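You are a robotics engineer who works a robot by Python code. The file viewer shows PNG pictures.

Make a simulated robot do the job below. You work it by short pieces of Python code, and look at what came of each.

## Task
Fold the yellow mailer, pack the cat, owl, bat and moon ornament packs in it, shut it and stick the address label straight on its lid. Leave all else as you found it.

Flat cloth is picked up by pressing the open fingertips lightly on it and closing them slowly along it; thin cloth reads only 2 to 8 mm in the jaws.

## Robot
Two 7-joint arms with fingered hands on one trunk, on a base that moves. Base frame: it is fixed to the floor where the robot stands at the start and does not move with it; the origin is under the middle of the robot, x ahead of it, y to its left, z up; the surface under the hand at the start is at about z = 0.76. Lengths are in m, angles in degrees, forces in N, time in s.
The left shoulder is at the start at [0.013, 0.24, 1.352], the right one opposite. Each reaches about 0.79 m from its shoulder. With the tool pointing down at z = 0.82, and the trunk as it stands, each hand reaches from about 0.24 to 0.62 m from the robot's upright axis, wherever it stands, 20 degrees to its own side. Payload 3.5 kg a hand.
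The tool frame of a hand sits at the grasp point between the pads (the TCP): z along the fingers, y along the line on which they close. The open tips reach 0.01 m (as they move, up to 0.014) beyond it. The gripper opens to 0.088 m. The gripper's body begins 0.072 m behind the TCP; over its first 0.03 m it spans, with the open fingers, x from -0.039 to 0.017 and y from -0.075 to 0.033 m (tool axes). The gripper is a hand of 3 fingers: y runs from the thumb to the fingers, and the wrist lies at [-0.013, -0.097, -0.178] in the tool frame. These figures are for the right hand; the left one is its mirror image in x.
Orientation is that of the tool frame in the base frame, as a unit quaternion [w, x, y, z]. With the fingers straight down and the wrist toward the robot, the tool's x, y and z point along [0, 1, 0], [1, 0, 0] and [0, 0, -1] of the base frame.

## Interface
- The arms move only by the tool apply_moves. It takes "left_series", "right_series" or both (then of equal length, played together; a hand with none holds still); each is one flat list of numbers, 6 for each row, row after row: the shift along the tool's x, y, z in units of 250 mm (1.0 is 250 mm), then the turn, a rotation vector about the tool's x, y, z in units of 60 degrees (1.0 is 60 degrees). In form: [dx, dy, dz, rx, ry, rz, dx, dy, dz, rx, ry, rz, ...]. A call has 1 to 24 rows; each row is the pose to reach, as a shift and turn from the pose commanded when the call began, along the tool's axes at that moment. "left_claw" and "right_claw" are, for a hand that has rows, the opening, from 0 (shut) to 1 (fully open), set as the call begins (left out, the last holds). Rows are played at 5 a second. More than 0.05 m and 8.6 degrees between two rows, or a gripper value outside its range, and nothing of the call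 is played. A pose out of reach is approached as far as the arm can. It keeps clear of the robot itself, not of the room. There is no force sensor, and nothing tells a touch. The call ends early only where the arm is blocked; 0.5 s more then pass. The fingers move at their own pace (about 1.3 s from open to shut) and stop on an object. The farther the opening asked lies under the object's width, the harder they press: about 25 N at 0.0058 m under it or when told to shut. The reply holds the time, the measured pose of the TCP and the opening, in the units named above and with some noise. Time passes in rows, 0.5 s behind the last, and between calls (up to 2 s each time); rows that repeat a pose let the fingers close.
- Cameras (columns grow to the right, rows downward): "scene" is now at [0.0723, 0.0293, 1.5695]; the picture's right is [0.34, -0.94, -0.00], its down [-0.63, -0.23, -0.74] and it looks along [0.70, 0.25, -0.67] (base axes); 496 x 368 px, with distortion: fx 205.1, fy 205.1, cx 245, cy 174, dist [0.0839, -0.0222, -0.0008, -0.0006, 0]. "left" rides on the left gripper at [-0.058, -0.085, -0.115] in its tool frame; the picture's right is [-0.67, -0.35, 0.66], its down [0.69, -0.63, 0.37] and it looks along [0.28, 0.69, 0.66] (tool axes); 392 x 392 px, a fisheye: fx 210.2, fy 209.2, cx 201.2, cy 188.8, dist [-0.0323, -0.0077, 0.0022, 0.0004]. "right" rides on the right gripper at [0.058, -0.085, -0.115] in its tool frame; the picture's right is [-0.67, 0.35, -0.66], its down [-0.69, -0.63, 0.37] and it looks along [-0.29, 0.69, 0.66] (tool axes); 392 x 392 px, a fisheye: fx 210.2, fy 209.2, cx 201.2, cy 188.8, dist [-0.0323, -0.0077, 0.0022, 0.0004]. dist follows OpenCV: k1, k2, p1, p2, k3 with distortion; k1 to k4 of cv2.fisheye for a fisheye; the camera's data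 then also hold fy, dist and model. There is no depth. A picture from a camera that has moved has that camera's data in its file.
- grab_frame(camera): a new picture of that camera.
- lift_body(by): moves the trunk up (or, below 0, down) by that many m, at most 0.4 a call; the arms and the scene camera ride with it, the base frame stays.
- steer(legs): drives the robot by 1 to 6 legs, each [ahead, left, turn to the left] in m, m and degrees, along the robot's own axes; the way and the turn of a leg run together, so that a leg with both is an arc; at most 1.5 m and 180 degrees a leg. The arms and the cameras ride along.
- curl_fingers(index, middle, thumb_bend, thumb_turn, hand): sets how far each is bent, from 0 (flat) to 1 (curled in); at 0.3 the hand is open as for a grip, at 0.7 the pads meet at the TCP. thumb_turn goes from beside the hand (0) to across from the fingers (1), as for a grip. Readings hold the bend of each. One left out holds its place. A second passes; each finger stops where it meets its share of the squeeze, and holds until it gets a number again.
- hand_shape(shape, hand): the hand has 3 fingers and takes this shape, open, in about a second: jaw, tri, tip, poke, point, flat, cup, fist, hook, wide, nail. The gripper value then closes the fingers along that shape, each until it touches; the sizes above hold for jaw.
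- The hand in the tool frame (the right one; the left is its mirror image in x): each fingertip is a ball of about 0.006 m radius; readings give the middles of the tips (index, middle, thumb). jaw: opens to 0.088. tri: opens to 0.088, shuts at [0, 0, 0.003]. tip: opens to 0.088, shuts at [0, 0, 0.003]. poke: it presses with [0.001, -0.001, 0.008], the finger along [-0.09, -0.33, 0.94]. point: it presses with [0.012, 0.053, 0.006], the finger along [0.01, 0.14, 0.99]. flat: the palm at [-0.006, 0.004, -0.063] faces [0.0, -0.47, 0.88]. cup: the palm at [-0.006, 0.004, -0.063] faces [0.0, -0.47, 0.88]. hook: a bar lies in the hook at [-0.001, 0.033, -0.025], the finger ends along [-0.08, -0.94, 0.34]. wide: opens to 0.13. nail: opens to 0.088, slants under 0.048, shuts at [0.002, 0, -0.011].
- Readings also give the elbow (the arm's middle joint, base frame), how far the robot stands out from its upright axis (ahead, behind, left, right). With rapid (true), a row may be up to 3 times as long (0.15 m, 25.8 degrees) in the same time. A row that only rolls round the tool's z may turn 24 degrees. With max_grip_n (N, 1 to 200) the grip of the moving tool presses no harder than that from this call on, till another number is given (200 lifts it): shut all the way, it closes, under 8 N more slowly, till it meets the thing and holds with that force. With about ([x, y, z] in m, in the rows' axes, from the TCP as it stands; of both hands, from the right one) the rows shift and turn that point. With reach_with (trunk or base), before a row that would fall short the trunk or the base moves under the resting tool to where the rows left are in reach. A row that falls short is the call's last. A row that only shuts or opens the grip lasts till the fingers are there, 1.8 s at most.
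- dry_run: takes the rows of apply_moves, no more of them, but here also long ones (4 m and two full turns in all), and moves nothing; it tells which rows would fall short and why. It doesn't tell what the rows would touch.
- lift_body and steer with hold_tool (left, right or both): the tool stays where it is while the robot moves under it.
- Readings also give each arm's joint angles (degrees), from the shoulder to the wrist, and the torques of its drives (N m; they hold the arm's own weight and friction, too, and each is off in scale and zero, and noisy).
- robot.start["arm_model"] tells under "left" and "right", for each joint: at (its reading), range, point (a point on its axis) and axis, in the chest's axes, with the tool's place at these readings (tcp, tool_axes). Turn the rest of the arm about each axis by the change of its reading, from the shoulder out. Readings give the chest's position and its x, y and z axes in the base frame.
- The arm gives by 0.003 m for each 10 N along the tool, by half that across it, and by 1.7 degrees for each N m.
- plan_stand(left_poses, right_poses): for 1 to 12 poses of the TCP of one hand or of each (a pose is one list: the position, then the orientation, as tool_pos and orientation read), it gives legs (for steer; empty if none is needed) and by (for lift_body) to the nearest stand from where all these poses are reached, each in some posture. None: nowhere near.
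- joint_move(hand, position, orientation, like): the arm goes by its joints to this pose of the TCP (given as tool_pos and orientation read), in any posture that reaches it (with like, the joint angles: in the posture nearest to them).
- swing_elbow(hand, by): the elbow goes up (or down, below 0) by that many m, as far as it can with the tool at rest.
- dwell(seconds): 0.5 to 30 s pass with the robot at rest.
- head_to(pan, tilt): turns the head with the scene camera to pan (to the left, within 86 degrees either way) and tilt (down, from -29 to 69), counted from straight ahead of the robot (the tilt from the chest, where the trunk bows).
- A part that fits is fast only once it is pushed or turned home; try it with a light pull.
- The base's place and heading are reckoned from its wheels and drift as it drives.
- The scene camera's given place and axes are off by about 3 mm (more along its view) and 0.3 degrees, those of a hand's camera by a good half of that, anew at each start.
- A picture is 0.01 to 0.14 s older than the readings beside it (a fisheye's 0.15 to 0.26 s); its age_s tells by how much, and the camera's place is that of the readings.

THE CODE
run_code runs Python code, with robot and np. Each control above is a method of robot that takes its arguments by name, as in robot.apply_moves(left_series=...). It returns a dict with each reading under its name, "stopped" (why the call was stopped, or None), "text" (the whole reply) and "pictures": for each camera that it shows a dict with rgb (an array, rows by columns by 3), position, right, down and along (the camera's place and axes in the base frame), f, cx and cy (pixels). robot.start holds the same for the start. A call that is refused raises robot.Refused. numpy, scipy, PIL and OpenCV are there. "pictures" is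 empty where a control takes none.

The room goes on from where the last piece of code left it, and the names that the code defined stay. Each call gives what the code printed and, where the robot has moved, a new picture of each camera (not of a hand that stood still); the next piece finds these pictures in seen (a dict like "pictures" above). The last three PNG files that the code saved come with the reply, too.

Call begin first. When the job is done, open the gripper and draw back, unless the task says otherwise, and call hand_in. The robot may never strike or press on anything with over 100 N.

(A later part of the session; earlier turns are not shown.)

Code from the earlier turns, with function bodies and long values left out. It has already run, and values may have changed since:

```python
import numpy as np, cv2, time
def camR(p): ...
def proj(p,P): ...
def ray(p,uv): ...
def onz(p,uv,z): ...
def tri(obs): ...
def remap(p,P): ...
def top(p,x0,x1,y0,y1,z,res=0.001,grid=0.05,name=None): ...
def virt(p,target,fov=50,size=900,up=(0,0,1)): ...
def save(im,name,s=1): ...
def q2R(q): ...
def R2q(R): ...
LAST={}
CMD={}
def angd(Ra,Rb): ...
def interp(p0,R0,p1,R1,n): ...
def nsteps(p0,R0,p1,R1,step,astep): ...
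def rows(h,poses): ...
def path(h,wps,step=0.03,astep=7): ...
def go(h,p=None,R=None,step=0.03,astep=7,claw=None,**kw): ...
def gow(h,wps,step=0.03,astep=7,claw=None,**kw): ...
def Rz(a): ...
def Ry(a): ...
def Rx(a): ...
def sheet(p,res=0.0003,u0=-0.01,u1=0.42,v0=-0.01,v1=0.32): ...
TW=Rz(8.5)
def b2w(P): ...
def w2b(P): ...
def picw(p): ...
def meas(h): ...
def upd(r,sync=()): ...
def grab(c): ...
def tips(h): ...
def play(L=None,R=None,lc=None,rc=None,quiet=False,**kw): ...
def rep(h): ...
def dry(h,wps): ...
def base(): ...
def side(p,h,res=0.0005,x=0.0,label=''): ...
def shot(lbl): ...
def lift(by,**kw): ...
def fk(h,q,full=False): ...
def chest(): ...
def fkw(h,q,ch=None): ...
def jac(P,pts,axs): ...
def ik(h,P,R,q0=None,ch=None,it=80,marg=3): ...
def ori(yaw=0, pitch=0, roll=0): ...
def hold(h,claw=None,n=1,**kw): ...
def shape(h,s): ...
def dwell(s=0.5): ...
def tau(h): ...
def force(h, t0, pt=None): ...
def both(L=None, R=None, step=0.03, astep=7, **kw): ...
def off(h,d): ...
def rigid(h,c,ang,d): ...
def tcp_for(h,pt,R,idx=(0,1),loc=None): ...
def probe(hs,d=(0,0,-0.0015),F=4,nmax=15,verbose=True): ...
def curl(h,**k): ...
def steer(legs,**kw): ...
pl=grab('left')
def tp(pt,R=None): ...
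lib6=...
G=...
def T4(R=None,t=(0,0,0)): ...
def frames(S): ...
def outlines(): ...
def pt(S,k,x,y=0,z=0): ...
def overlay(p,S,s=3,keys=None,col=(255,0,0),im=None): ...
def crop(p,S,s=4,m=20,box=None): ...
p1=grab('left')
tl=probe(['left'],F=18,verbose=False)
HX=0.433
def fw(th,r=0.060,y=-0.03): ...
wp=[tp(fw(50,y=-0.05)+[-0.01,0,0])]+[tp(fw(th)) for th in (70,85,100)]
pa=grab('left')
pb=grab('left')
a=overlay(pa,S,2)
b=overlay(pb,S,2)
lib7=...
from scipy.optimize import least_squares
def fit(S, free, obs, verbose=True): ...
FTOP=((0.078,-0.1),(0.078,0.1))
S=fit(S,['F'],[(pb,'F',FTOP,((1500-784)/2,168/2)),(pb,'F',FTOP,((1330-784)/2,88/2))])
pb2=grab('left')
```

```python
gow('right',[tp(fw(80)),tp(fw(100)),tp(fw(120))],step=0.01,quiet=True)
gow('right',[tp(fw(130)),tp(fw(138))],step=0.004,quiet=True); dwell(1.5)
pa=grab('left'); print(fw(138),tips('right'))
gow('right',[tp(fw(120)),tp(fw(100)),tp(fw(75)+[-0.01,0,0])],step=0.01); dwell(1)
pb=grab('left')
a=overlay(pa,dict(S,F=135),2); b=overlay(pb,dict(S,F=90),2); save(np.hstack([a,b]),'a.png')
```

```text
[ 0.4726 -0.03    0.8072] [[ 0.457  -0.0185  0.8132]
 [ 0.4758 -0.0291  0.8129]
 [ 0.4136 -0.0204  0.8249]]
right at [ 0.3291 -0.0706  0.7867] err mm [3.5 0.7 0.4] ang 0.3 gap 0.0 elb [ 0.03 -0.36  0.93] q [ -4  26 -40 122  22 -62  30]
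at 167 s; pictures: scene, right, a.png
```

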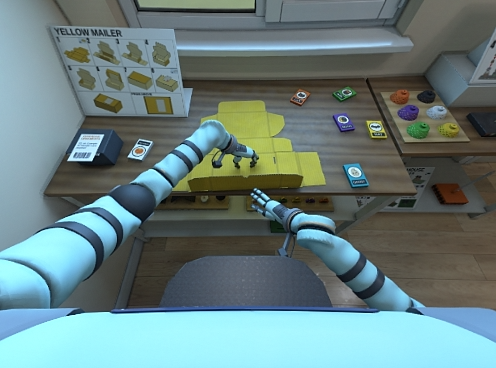

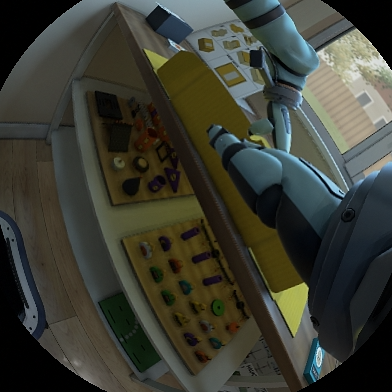

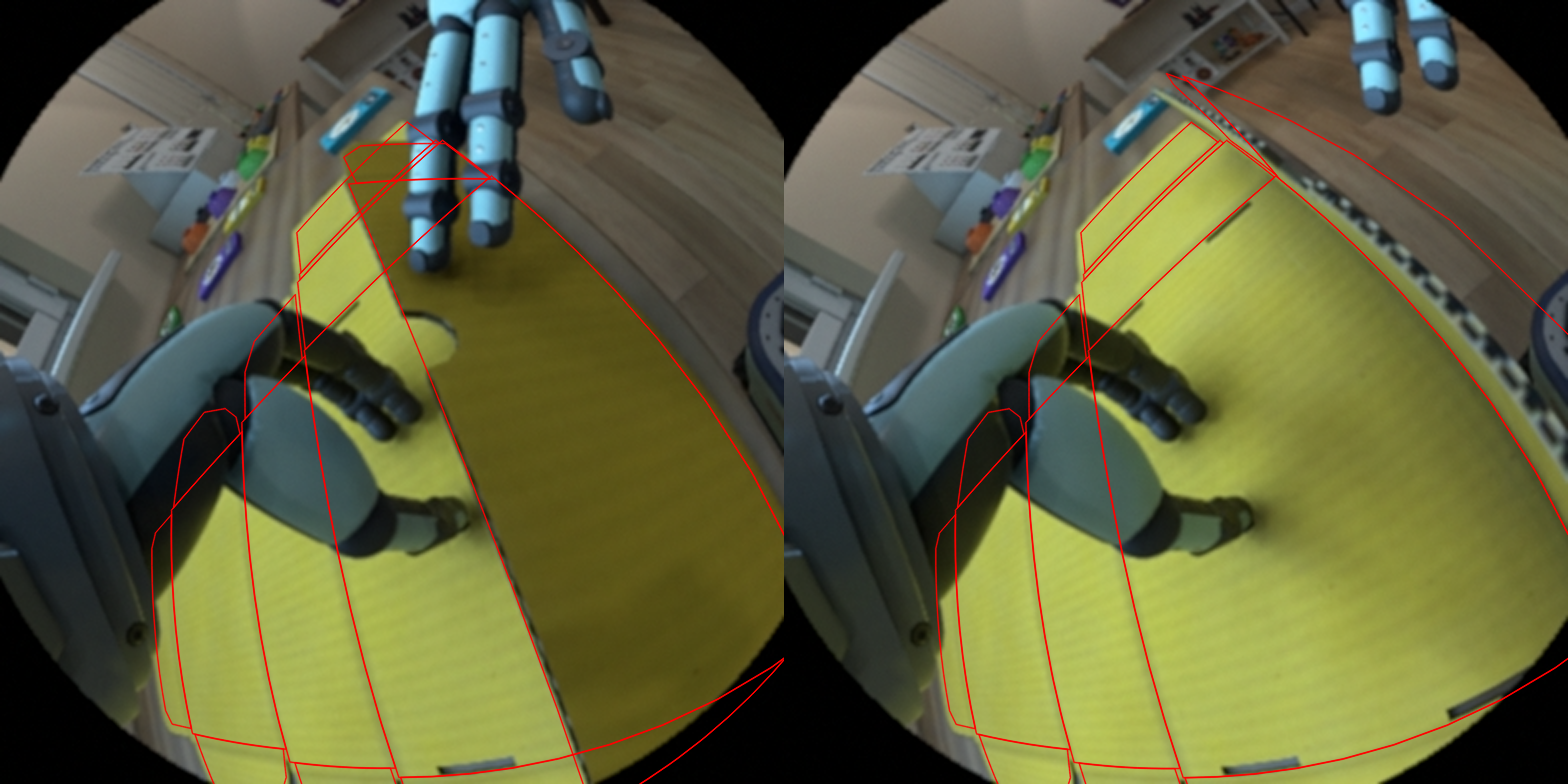

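```python
S['F']=96
gow('right',[((0.32,-0.14,0.88),ori(35,10)),((0.45,-0.28,0.90),ori(60,0))])
shape('right','nail'); hold('right',0.35); dwell(0.5); print(LAST['right_bend'],LAST['right_fingertips'])
curl('right',index=0.05,middle=0.05); dwell(0.5); print(LAST['right_bend'],LAST['right_fingertips'])
TH=np.array(LAST['right_fingertips'][2]); Rr=ori(92,0)
e=pt(S,'Ri',G['si']); print('edge',e)
P=tcp_for('right',e+[0,-0.022,0.022],Rr,loc=TH); print(dry('right',[(P,Rr)]))
gow('right',[(P+[0,0,0.05],Rr),(P,Rr)])
pl=grab('left'); pr=grab('right')
save(np.hstack([virt(pl,e+[0,0,0.02],30,700)['rgb'],virt(pr,e,50,700)['rgb']]),'a.png')
```

```text
right at [ 0.4553 -0.2816  0.8994] err mm [ 5.3 -1.6 -0.6] ang 0.4 gap 0.0 elb [ 0.16 -0.49  1.08] q [ 23  62 -23 104 105 -72 -14]
[0.67, 0.93, 0.46, 1.0] [[0.0013, 0.0213, -0.0111], [-0.0075, -0.0026, -0.0391], [0.0007, -0.0215, -0.012]]
[0.22, 0.5, 0.46, 1.0] [[0.0077, 0.062, -0.0078], [-0.0092, 0.033, -0.0053], [0.0007, -0.0215, -0.012]]
edge [ 0.5209 -0.2813  0.7615]
every row is in reach
right at [ 0.5245 -0.2813  0.7695] err mm [ 3.7  0.5 -2. ] ang 0.5 gap 0.0838 elb [ 0.27 -0.38  1.04] q [ 44  36 -31  46 117 -93 -69]
at 176 s; pictures: scene, right, a.png
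```

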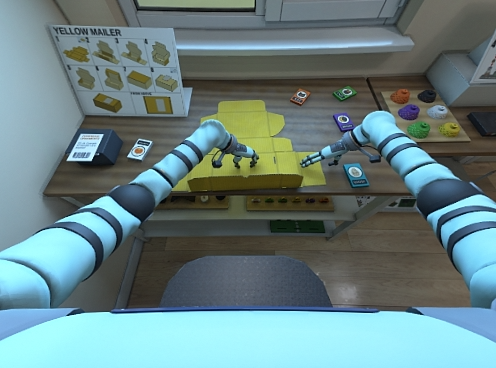

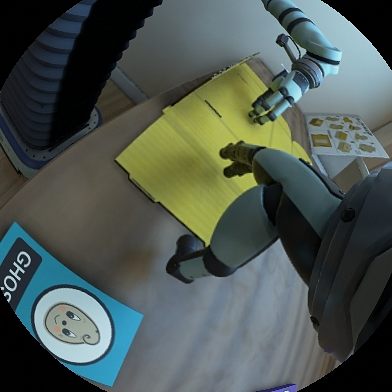

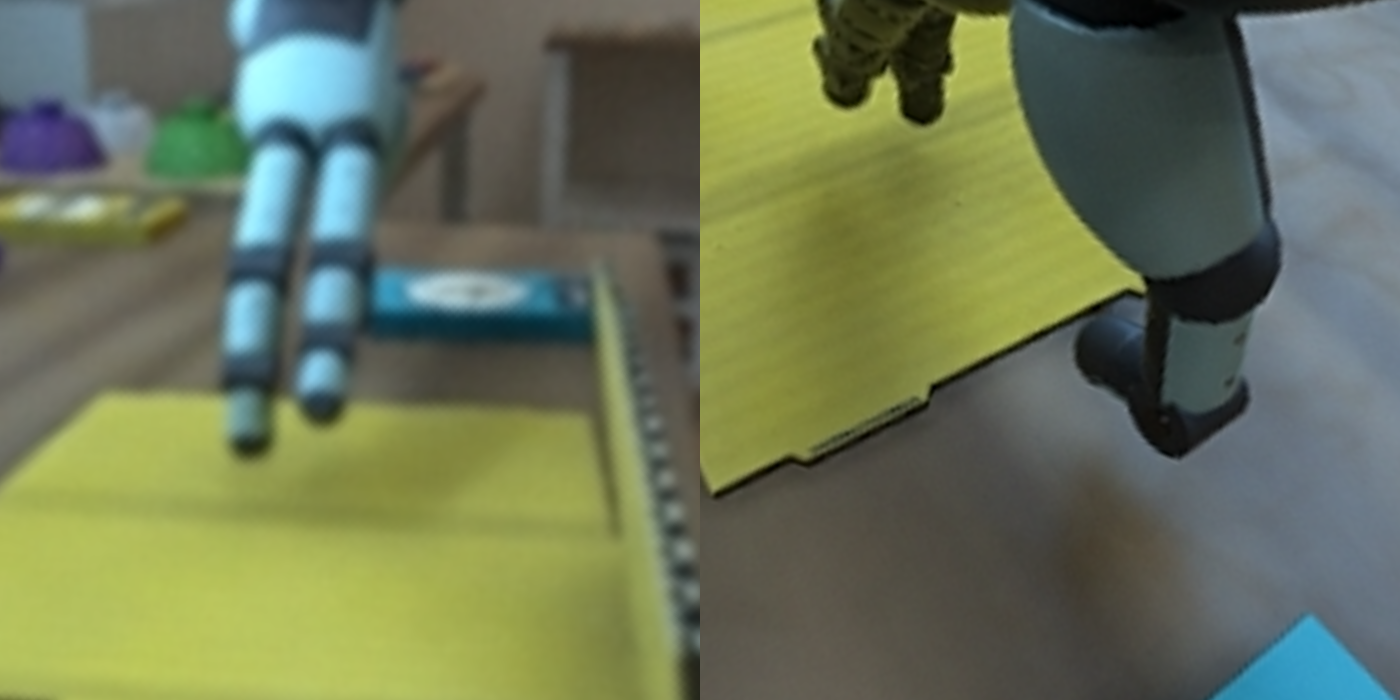

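```python
print(LAST['right_bend'],tips('right'))
go('right',off('right',(-0.003,0,-0.011)),quiet=True); t0=tau('right')
for i in range(10):
    go('right',off('right',(0,0,-0.001)),quiet=True); f=force('right',t0); print(tips('right')[2],np.round(f,1))
    if f[2]<-2.5: break
go('right',off('right',(0,0.009,0)),step=0.004,quiet=True); t1=tau('right'); ims=[]
for i in range(8):
    go('right',off('right',(0,0.002,0)),quiet=True); f=force('right',t1); print(tips('right')[2],np.round(f,1),LAST['right_bend'])
    if i in (1,4,7): ims.append(virt(grab('right'),e,35,500)['rgb'])
    if f[1]>8: break
ims.append(virt(grab('right'),e,35,500)['rgb'])
save(np.hstack(ims[-3:]),'a.png')
```

```text
[0.06, 0.1, 0.41, 1.0] [[ 0.5131 -0.2053  0.7858]
 [ 0.5302 -0.2041  0.7774]
 [ 0.5247 -0.3029  0.7814]]
[ 0.5195 -0.3037  0.7712] [-0.5  0.3 -0.1]
[ 0.5211 -0.3034  0.7696] [-0.1  0.2 -0.2]
[ 0.5198 -0.3021  0.7698] [-0.5 -0.1  0.2]
[ 0.5191 -0.3034  0.7691] [-0.6  0.2 -0.2]
[ 0.5197 -0.3035  0.7684] [-0.6  0.1 -1.4]
[ 0.5195 -0.3033  0.7665] [-0.2 -0.1 -1.4]
[ 0.5202 -0.3035  0.7675] [ 0.2 -0.6 -3.5]
[ 0.5198 -0.2949  0.7669] [0.8 0.2 2.3] [0.06, 0.0, 0.39, 1.0]
[ 0.5195 -0.2927  0.7655] [0.3 1.  1.7] [0.06, 0.0, 0.37, 1.0]
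[ 0.5197 -0.2901  0.7676] [0.1 0.7 2.4] [0.06, 0.02, 0.37, 1.0]
[ 0.5198 -0.2873  0.767 ] [ 0.1 -0.7  2.1] [0.06, 0.05, 0.37, 1.0]
[ 0.5194 -0.2868  0.7669] [ 0.6  0.2 -0.8] [0.06, 0.05, 0.37, 1.0]
[ 0.5204 -0.2843  0.7666] [0.6 1.  0.8] [0.06, 0.04, 0.37, 1.0]
[ 0.5206 -0.2828  0.7672] [0.4 1.4 0.6] [0.06, 0.04, 0.37, 1.0]
[ 0.5201 -0.2834  0.7659] [ 0.6  2.3 -0.1] [0.06, 0.04, 0.37, 1.0]
at 188 s; pictures: scene, right, a.png
```

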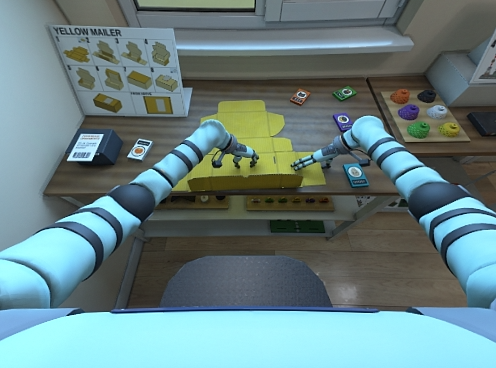

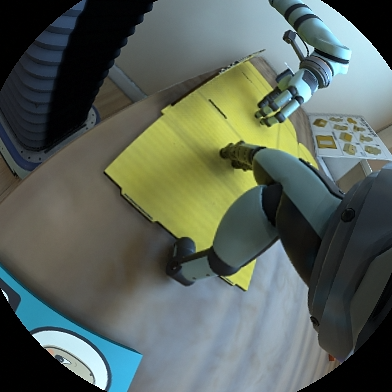

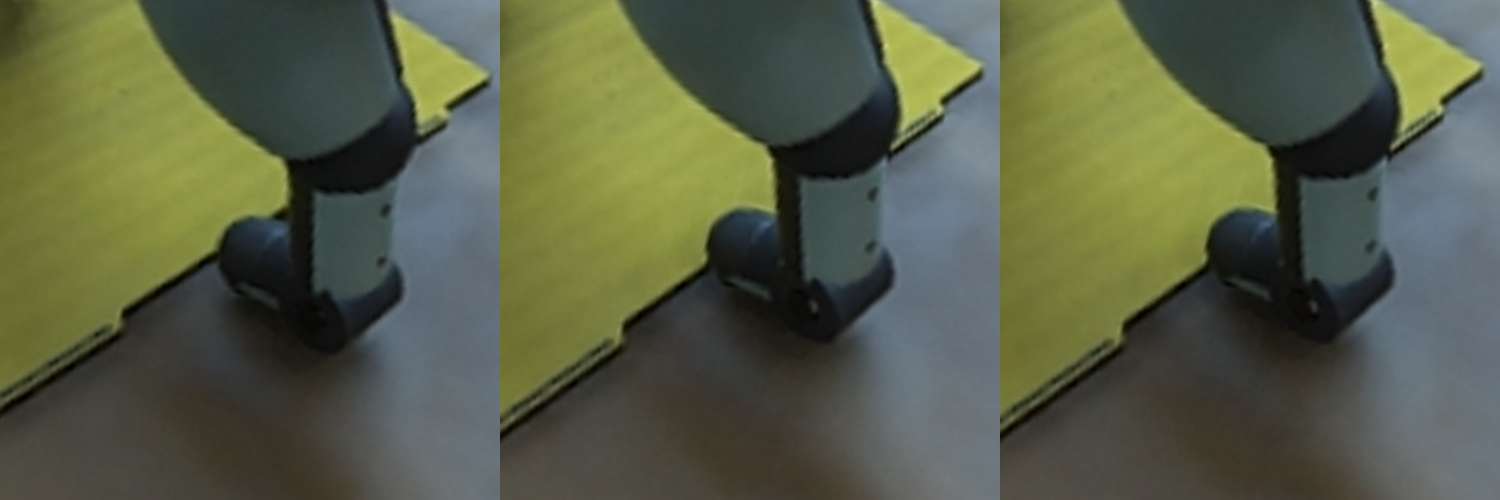

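```python
ims=[]
for d in [(0,0.002,0),(0,0.002,0),(0,0.001,0.003),(0,0.001,0.004),(0,0.001,0.005)]:
    go('right',off('right',d),quiet=True); f=force('right',t1); print(tips('right')[2],np.round(f,1),LAST['right_bend'])
    ims.append(virt(grab('right'),e,35,500)['rgb'])
save(np.hstack([ims[1],ims[3],ims[4]]),'a.png')
```

```text
[ 0.5221 -0.2815  0.7671] [ 1.1  2.3 -3. ] [0.06, 0.06, 0.37, 1.0]
[ 0.5214 -0.2843  0.7671] [ 0.7  4.5 -2.1] [0.06, 0.06, 0.38, 1.0]
[ 0.521  -0.2816  0.7694] [-0.8  4.3  3.7] [0.06, 0.04, 0.38, 1.0]
[ 0.5211 -0.2825  0.7706] [-1.3  4.3  7.2] [0.06, 0.05, 0.38, 1.0]
[ 0.5216 -0.2807  0.7736] [-1.6  5.1  7.4] [0.06, 0.05, 0.38, 1.0]
at 192 s; pictures: scene, right, a.png
```

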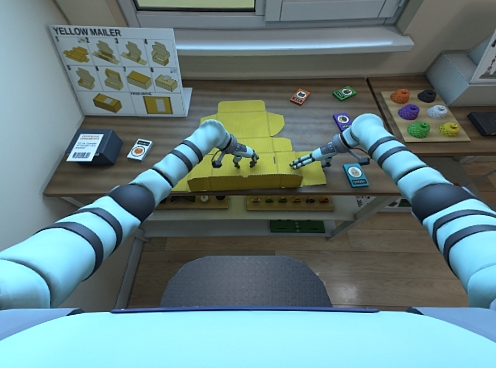

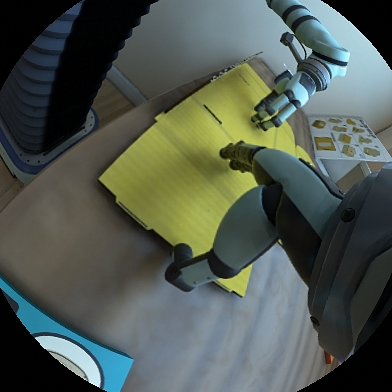

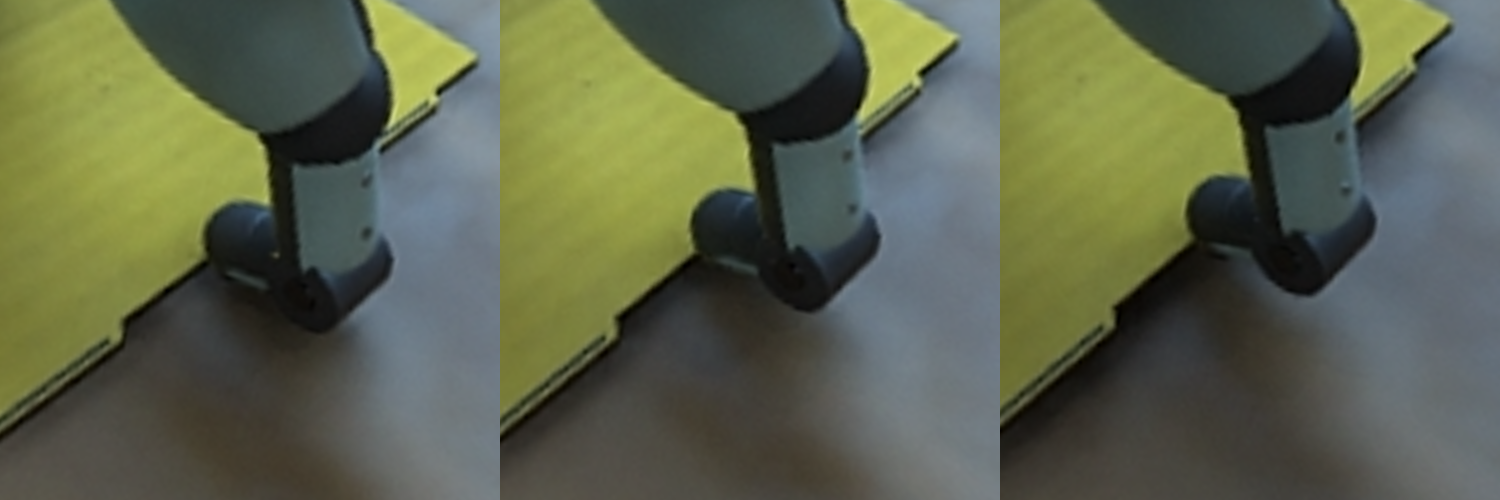

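```python
ims=[]
for d in [(0,0.001,0.006),(0,0.0015,0.007),(0,0.002,0.007),(0,0.003,0.007),(0,0.004,0.007),(0,0.005,0.006)]:
    go('right',off('right',d),quiet=True,step=0.004); f=force('right',t1); print(CMD['right'][0],tips('right')[2],np.round(f,1),LAST['right_bend'])
    ims.append(virt(grab('right'),tips('right')[2],45,500)['rgb'])
save(np.hstack([ims[1],ims[3],ims[5]]),'a.png')
pl=grab('left'); save(virt(pl,e+[0,0.03,0.02],35,700),'b.png')
```

```text
[ 0.5178 -0.2488  0.7715] [ 0.5192 -0.2807  0.782 ] [-1.4  4.1  7.1] [0.06, 0.05, 0.38, 1.0]
[ 0.5178 -0.2473  0.7785] [ 0.5201 -0.2794  0.7882] [-1.4  4.7  7.2] [0.06, 0.05, 0.38, 1.0]
[ 0.5178 -0.2453  0.7855] [ 0.5207 -0.2771  0.7956] [-0.9  4.6  6.7] [0.06, 0.05, 0.38, 1.0]
[ 0.5178 -0.2423  0.7925] [ 0.5205 -0.2741  0.8022] [-0.8  4.1  6.8] [0.06, 0.05, 0.38, 1.0]
[ 0.5178 -0.2383  0.7995] [ 0.5192 -0.2712  0.8106] [-0.8  3.8  6.4] [0.06, 0.05, 0.38, 1.0]
[ 0.5178 -0.2333  0.8055] [ 0.5194 -0.2664  0.8166] [-0.6  4.8  5.3] [0.06, 0.05, 0.38, 1.0]
at 196 s; pictures: scene, right, a.png, b.png
```

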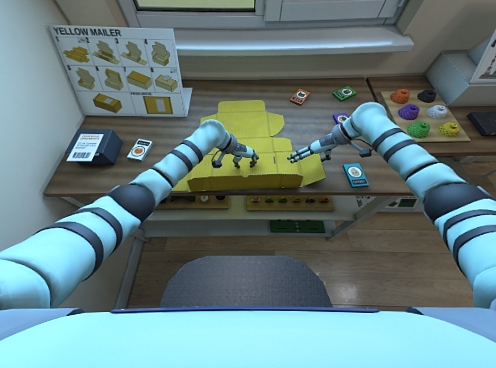

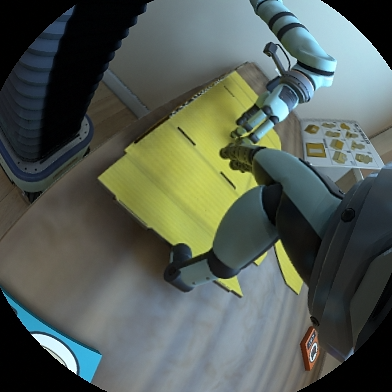

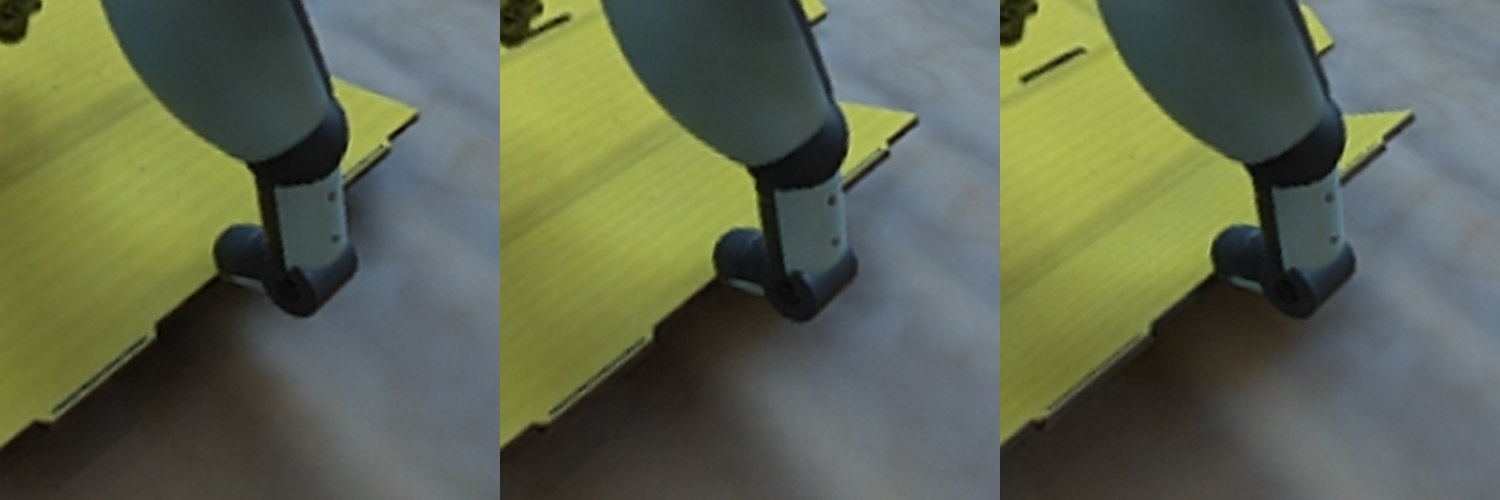

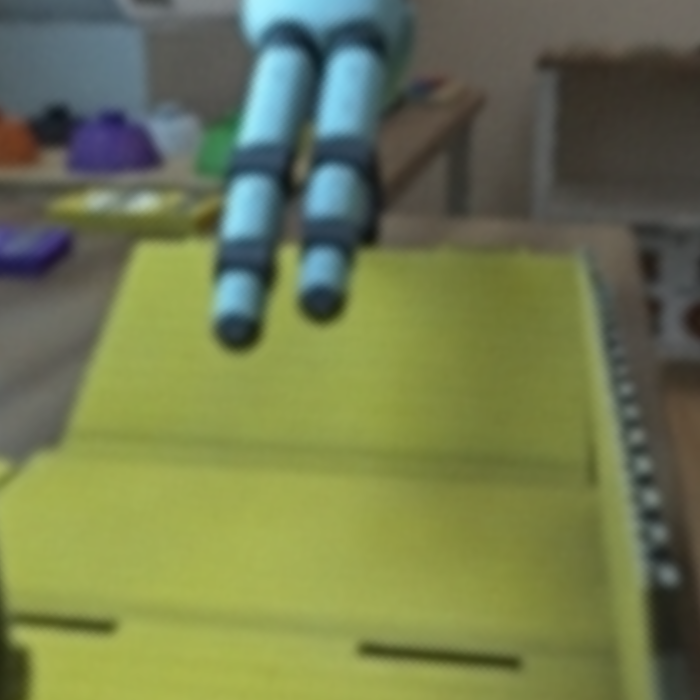

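```python
gow('right',[(off('right',(0,-0.011,-0.02)),None),(off('right',(0,-0.017,-0.042)),None),(off('right',(0,-0.035,-0.044)),None),(off('right',(0,-0.035,0.06)),None)],step=0.008)
go('left',off('left',(0,0,0.06)))
steer([[0.10,0,0]],hold_tool='both'); dwell(0.5); upd(LAST,('left','right'))
ps=grab('scene'); pl=grab('left'); pr=grab('right')
save(np.hstack([overlay(pl,S,2),overlay(pr,S,2)]),'a.png'); save(crop(ps,S,4),'b.png')
```

```text
right at [ 0.5207 -0.2682  0.8648] err mm [ 2.9  0.1 -0.7] ang 0.2 gap 0.0844 elb [ 0.25 -0.42  1.06] q [ 43  46 -30  68 123 -98 -49]
left at [0.525  0.0024 0.8245] err mm [0.  2.4 0.5] ang 0.2 gap 0.039 elb [0.28 0.26 1.  ] q [ 47  14 -34  68  84 -80 -24]
base (array([ 0.1131, -0.0014]), -0.09999999999999964) None L [0.5254 0.0016 0.8247] R [ 0.5199 -0.2697  0.8637]
at 205 s; pictures: scene, right, left, a.png, b.png
```

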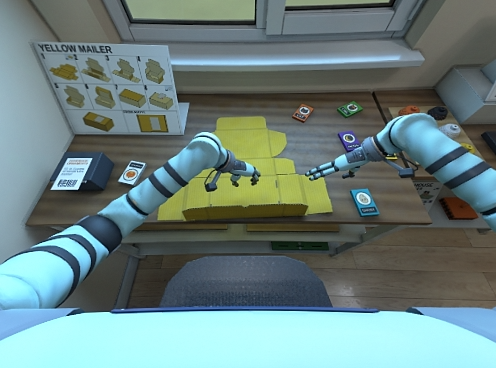

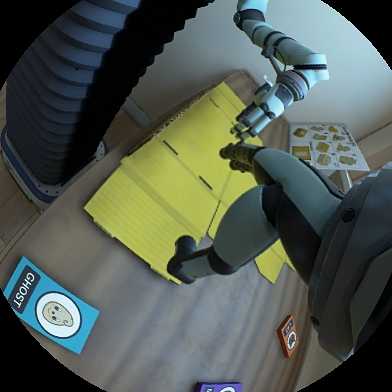

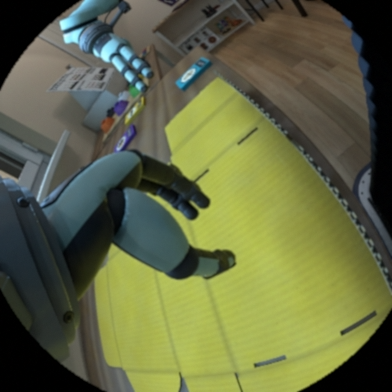

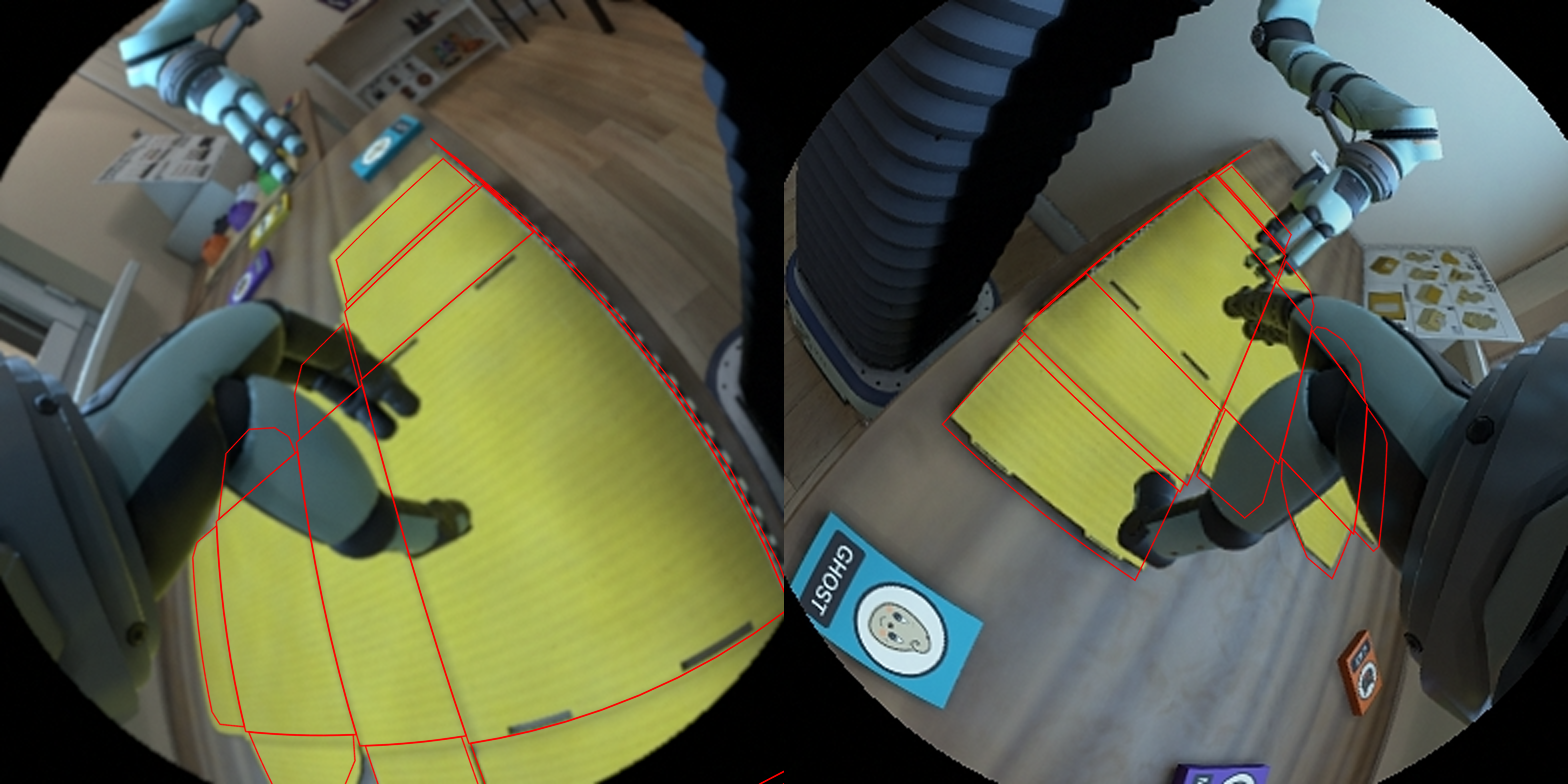

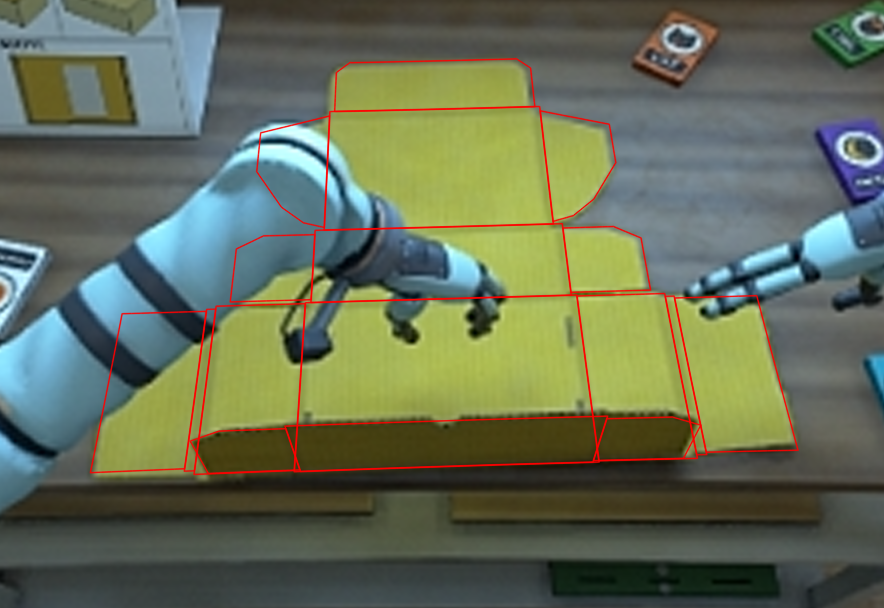

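```python
def stand(L=None,R=None):
    cv=lambda Q:[[float(x) for x in w2b(p)]+R2q(TW@Rm) for p,Rm in Q]
    a={}
    if L: a['left_poses']=cv(L)
    if R: a['right_poses']=cv(R)
    r=robot.plan_stand(**a); return r['text']
print(pt(S,'T',G['tk'],-0.05),pt(S,'T',0,0))
for pit in (0,10):
    print(dry('right',[((0.87,-0.05,0.756),ori(0,pit))]))
    print(stand(R=[((0.87,-0.05,0.756),ori(0,pit))]))
print(dry('right',[((0.92,-0.45,0.77),ori(0,20))]))
print(dry('right',[((0.90,-0.25,0.77),ori(0,20))]))
print(dry('right',[((0.63,-0.19,0.756),ori(90,0))]))
print(dry('right',[((0.65,-0.17,0.745),ori(80,12))]))
```

```text
[ 0.8875 -0.0359  0.7615] [0.8168 0.0117 0.7615]
right hand would fall short: row 1 (row 1: the arm is stretched; short by 0.115 m and 25.0 degrees; the last pose is in reach with the trunk moved by -0.25 m; with reach_with the robot looks for a place from which the rows are in reach)
legs: [[0.075, 0.075, 0.0]]
by: -0.2
right hand would fall short: row 1 (row 1: the arm is stretched; short by 0.096 m and 21.0 degrees; the last pose is in reach with the trunk moved by -0.2 m; with reach_with the robot looks for a place from which the rows are in reach)
legs: [[0.075, 0.0, 0.0]]
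by: -0.2
right hand would fall short: row 1 (row 1: the arm is stretched; short by 0.188 m and 39.0 degrees; the last pose is in reach with the trunk moved by -0.25 m; with reach_with the robot looks for a place from which the rows are in reach)
right hand would fall short: row 1 (row 1: the arm is stretched; short by 0.093 m and 22.0 degrees; the last pose is in reach with the trunk moved by -0.15 m; with reach_with the robot looks for a place from which the rows are in reach)
every row is in reach
every row is in reach
at 205 s; pictures: scene
```

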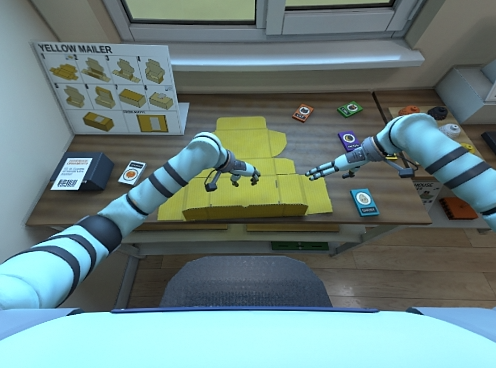

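```python
S['y']=0.002
gow('left',[((0.545,0.0,0.80),ori(-82,0)),((0.545,0.0,0.777),None)],claw=0.75,step=0.015,quiet=True)
tl=probe(['left'],F=17,verbose=False); print(tips('left'),force('left',tl['left']))
shape('right','nail'); hold('right',0.35); dwell(0.5); curl('right',index=0.12,middle=0.12); dwell(1.5); print(LAST['right_bend'],LAST['right_fingertips'])
TH=np.array(LAST['right_fingertips'][2]); Rr=ori(90,0)
e=pt(S,'BR',G['el'],0.03); print('edge',e)
P=tcp_for('right',e+[0,-0.018,0.014],Rr,loc=TH); print(dry('right',[(P,Rr)]))
gow('right',[(P+[0,0,0.04],Rr),(P,Rr)],step=0.015); dwell(0.5)
def touchdown(h,F=2.5,d=0.001,n=14):
    t0=tau(h)
    for i in range(n):
        go(h,off(h,(0,0,-d)),quiet=True); f=force(h,t0)
        if f[2]<-F: break
    print('touch',tips(h),np.round(f,1))
touchdown('right')
pr=grab('right'); save(overlay(virt(pr,e,50,600),S,1),'a.png')
```

```text
[[ 0.545  -0.0395  0.7696]
 [ 0.5598 -0.0369  0.7697]
 [ 0.5392  0.0398  0.7697]] [ -0.507   -0.3756 -18.1612]
[0.15, 0.25, 0.41, 1.0] [[0.0071, 0.0675, -0.008], [-0.009, 0.0584, -0.0012], [0.0004, -0.0223, -0.0119]]
edge [ 0.6255 -0.1836  0.7615]
every row is in reach
right at [ 0.6255 -0.1778  0.7661] err mm [-0.5  1.5  2.5] ang 0.2 gap 0.0773 elb [ 0.37 -0.35  1.02] q [ 44  30 -35  54 108 -83 -58]
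touch [[ 0.6203 -0.1086  0.7718]
 [ 0.6357 -0.1025  0.7674]
 [ 0.6272 -0.2007  0.773 ]] [ 0.4  0.3 -4.6]
at 222 s; pictures: scene, right, left, a.png
```

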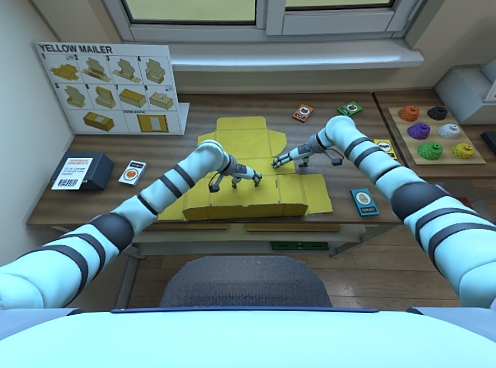

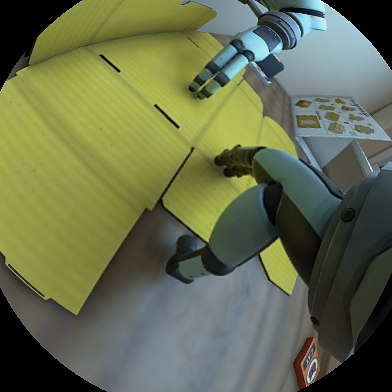

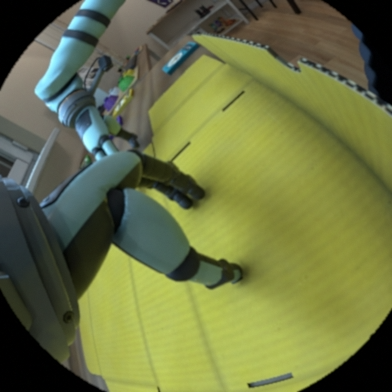

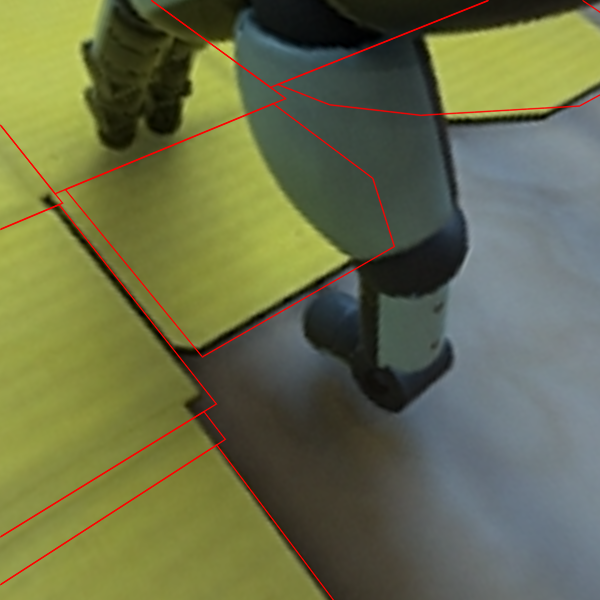

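```python
go('right',off('right',(0,0,0.03)),quiet=True)
curl('right',index=0.93,middle=0.93); dwell(2); print(LAST['right_bend'],LAST['right_fingertips'])
TH=np.array(LAST['right_fingertips'][2]); THN=TH.copy()
go('right',tcp_for('right',e+[0,-0.014,0.011],Rr,loc=TH),step=0.01); dwell(0.5)
touchdown('right')
pr=grab('right'); save(overlay(virt(pr,e,50,600),S,1),'a.png')
```

```text
[0.89, 0.93, 0.46, 1.0] [[0.0041, -0.0136, -0.0305], [-0.0084, -0.0101, -0.0382], [0.0006, -0.0228, -0.0119]]
right at [ 0.6259 -0.1739  0.7617] err mm [-0.3  0.9  1.1] ang 0.4 gap 0.0135 elb [ 0.37 -0.34  1.02] q [ 43  29 -35  54 107 -83 -58]
touch [[ 0.6219 -0.185   0.7919]
 [ 0.6345 -0.1835  0.7931]
 [ 0.6251 -0.1952  0.7663]] [-0.1  1.1 -3.3]
at 232 s; pictures: scene, right, a.png
```

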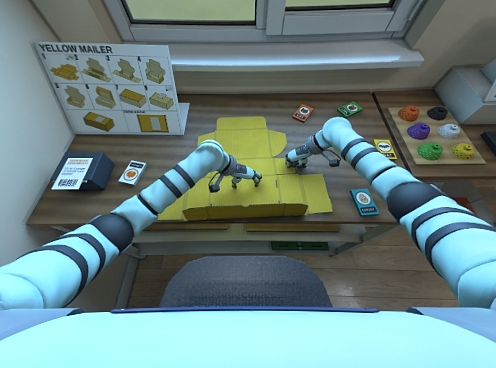

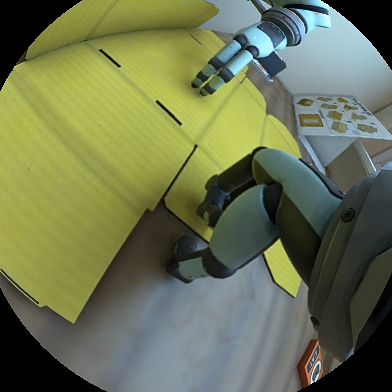

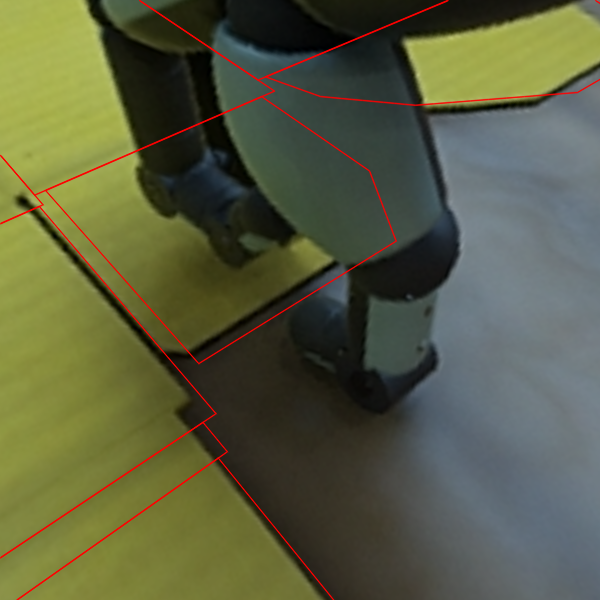

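```python
def slide_in(h,u,fast=0.006,F=3.0,n=9,d=0.0015):
    u=np.asarray(u,float); go(h,off(h,u*fast),step=0.003,quiet=True); t1=tau(h); c0=CMD[h][0]@u-tips(h)[2]@u
    for i in range(n):
        go(h,off(h,u*d),quiet=True); f=force(h,t1); lag=CMD[h][0]@u-tips(h)[2]@u-c0; print(tips(h)[2],np.round(f,1),'lag %.1f'%(lag*1000))
        if f@u>F or lag>0.004: break
slide_in('right',(0,1,0),fast=0.004)
P0=CMD['right'][0].copy(); r0=0.072; ims=[]
def arc_pts(P0,u,angs,rads,r0):
    u=np.asarray(u,float)
    return [P0+u*(r0-r*np.cos(np.radians(a)))+np.array([0,0,r*np.sin(np.radians(a))]) for a,r in zip(angs,rads)]
gow('right',[(q,None) for q in arc_pts(P0,(0,1,0),(5,10,15,22,30),[r0]*5,r0)],step=0.004)
save(virt(grab('right'),e+[0,0.02,0.02],60,600),'a.png'); print(tips('right'))
```

```text
[ 0.6264 -0.1916  0.7663] [ 0.3 -0.1 -0.2] lag -0.5
[ 0.6265 -0.1907  0.7656] [ 0.4 -0.  -0.2] lag 0.1
[ 0.6263 -0.1891  0.7659] [ 0.6  0.1 -0.6] lag -0.0
[ 0.6255 -0.1879  0.7662] [-0.2 -0.1  0. ] lag 0.3
[ 0.6265 -0.186   0.7673] [ 0.1  1.3 -0.7] lag -0.1
[ 0.6263 -0.1856  0.7663] [-0.   3.1 -2.5] lag 1.0
right at [ 0.6263 -0.1555  0.7885] err mm [ 0.2 -3.3  0.9] ang 0.2 gap 0.0152 elb [ 0.37 -0.34  1.02] q [ 44  30 -36  61 106 -84 -51]
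[[ 0.6225 -0.1673  0.8259]
 [ 0.6351 -0.1659  0.8271]
 [ 0.6255 -0.1802  0.7988]]
at 238 s; pictures: scene, right, a.png
```

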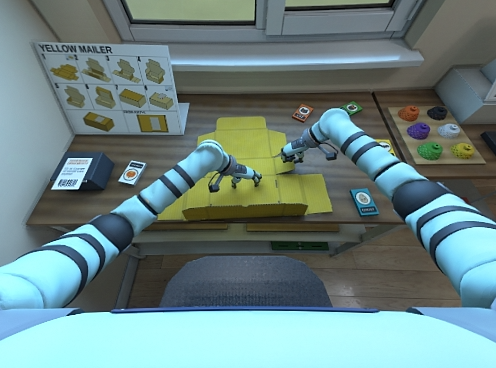

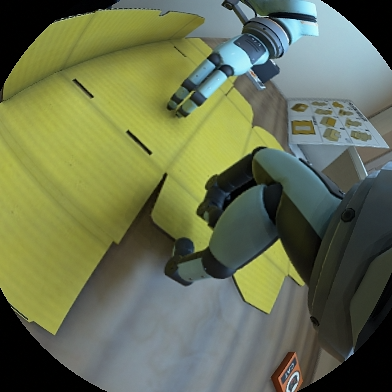

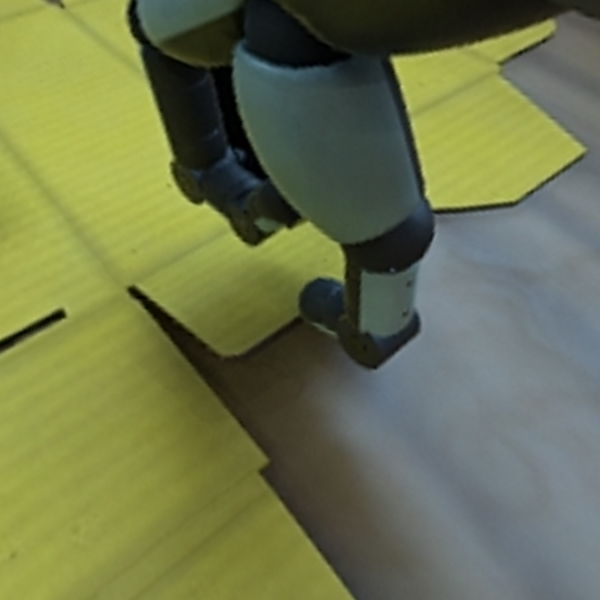

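```python
def ear_tip(al,r,n,yh=-0.1085,x=0.626):
    a=np.radians(al); return np.array([x,yh,0.7615])+r*np.array([0,-np.cos(a),np.sin(a)])+n*np.array([0,-np.sin(a),-np.cos(a)])
wp=[(tcp_for('right',ear_tip(*a),Rr,loc=TH),Rr) for a in ((42,0.074,-0.001),(55,0.072,0.003),(68,0.068,0.006),(80,0.065,0.0075),(92,0.064,0.0075))]
gow('right',wp,step=0.005); print(tips('right'))
pa=grab('left')
gow('right',[(tcp_for('right',ear_tip(70,0.066,0.0075),Rr,loc=TH),Rr),(tcp_for('right',ear_tip(45,0.07,0.012),Rr,loc=TH),Rr),(tcp_for('right',(0.626,-0.21,0.805),Rr,loc=TH),Rr),(tcp_for('right',(0.62,-0.26,0.87),Rr,loc=TH),ori(80,5))],step=0.012)
shape('right','flat'); dwell(1.5)
pr=grab('right'); S['BR']=52
save(np.hstack([overlay(pa,dict(S,BR=92),2),overlay(pr,S,2)]),'a.png'); print(LAST['right_fingertips'])
```

```text
right at [ 0.6263 -0.0898  0.8149] err mm [-0.3  1.2  1.1] ang 0.3 gap 0.0136 elb [ 0.38 -0.32  1.03] q [ 48  26 -39  65 103 -82 -41]
[[ 0.6225 -0.1016  0.8523]
 [ 0.6351 -0.1001  0.8535]
 [ 0.6259 -0.113   0.8261]]
right at [ 0.6198 -0.2381  0.8583] err mm [-0.8 -0.9  0.2] ang 0.2 gap 0.0136 elb [ 0.33 -0.42  1.04] q [ 37  45 -28  76 115 -85 -42]
[[0.0093, 0.081, -0.0203], [-0.0096, 0.0887, -0.0155], [0.0341, 0.0481, -0.0395]]
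at 248 s; pictures: scene, right, a.png
```

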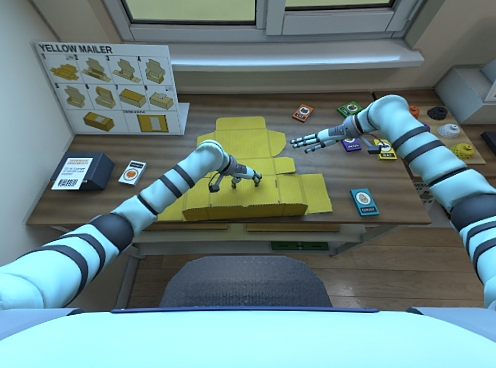

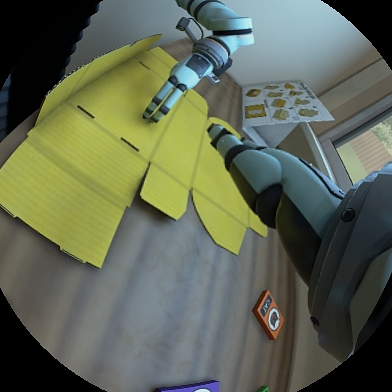

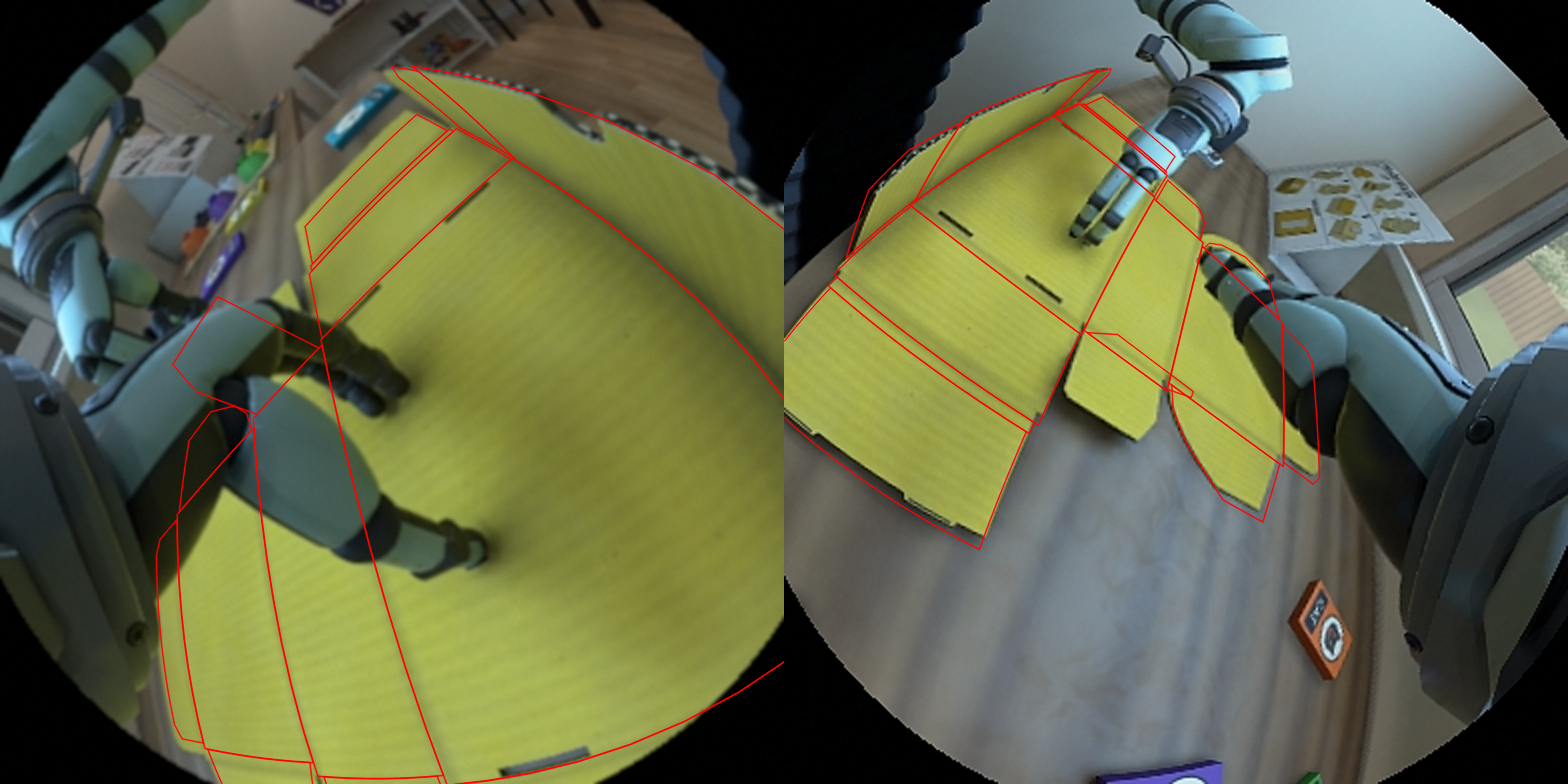

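```python
X=lambda u,v:((u-784)/2,v/2)
S=fit(S,['x','y','yaw','BR','R'],[(pr,'base',(0.078,-0.1225),X(1084,328)),(pr,'base',(0.041,-0.1175),X(1044,288)),(pr,'base',(-0.041,-0.1175),X(955,222)),(pr,'BR',(0.072,0.060),X(1137,439)),(pr,'BR',((0.072,0.01),(0.072,0.06)),X(1066,396)),(pr,'DR',(0.069,0.122),X(1259,511)),(pr,'Ri',(0.073,0.072),X(982,538))])
save(overlay(virt(pr,(0.62,-0.17,0.77),70,900),S,1),'a.png')
```

```text
{'x': 0.5086, 'y': 0.0091, 'yaw': 2.4, 'BR': 9.1, 'R': -1.0} rms mm 0.93
at 248 s; pictures: a.png
```

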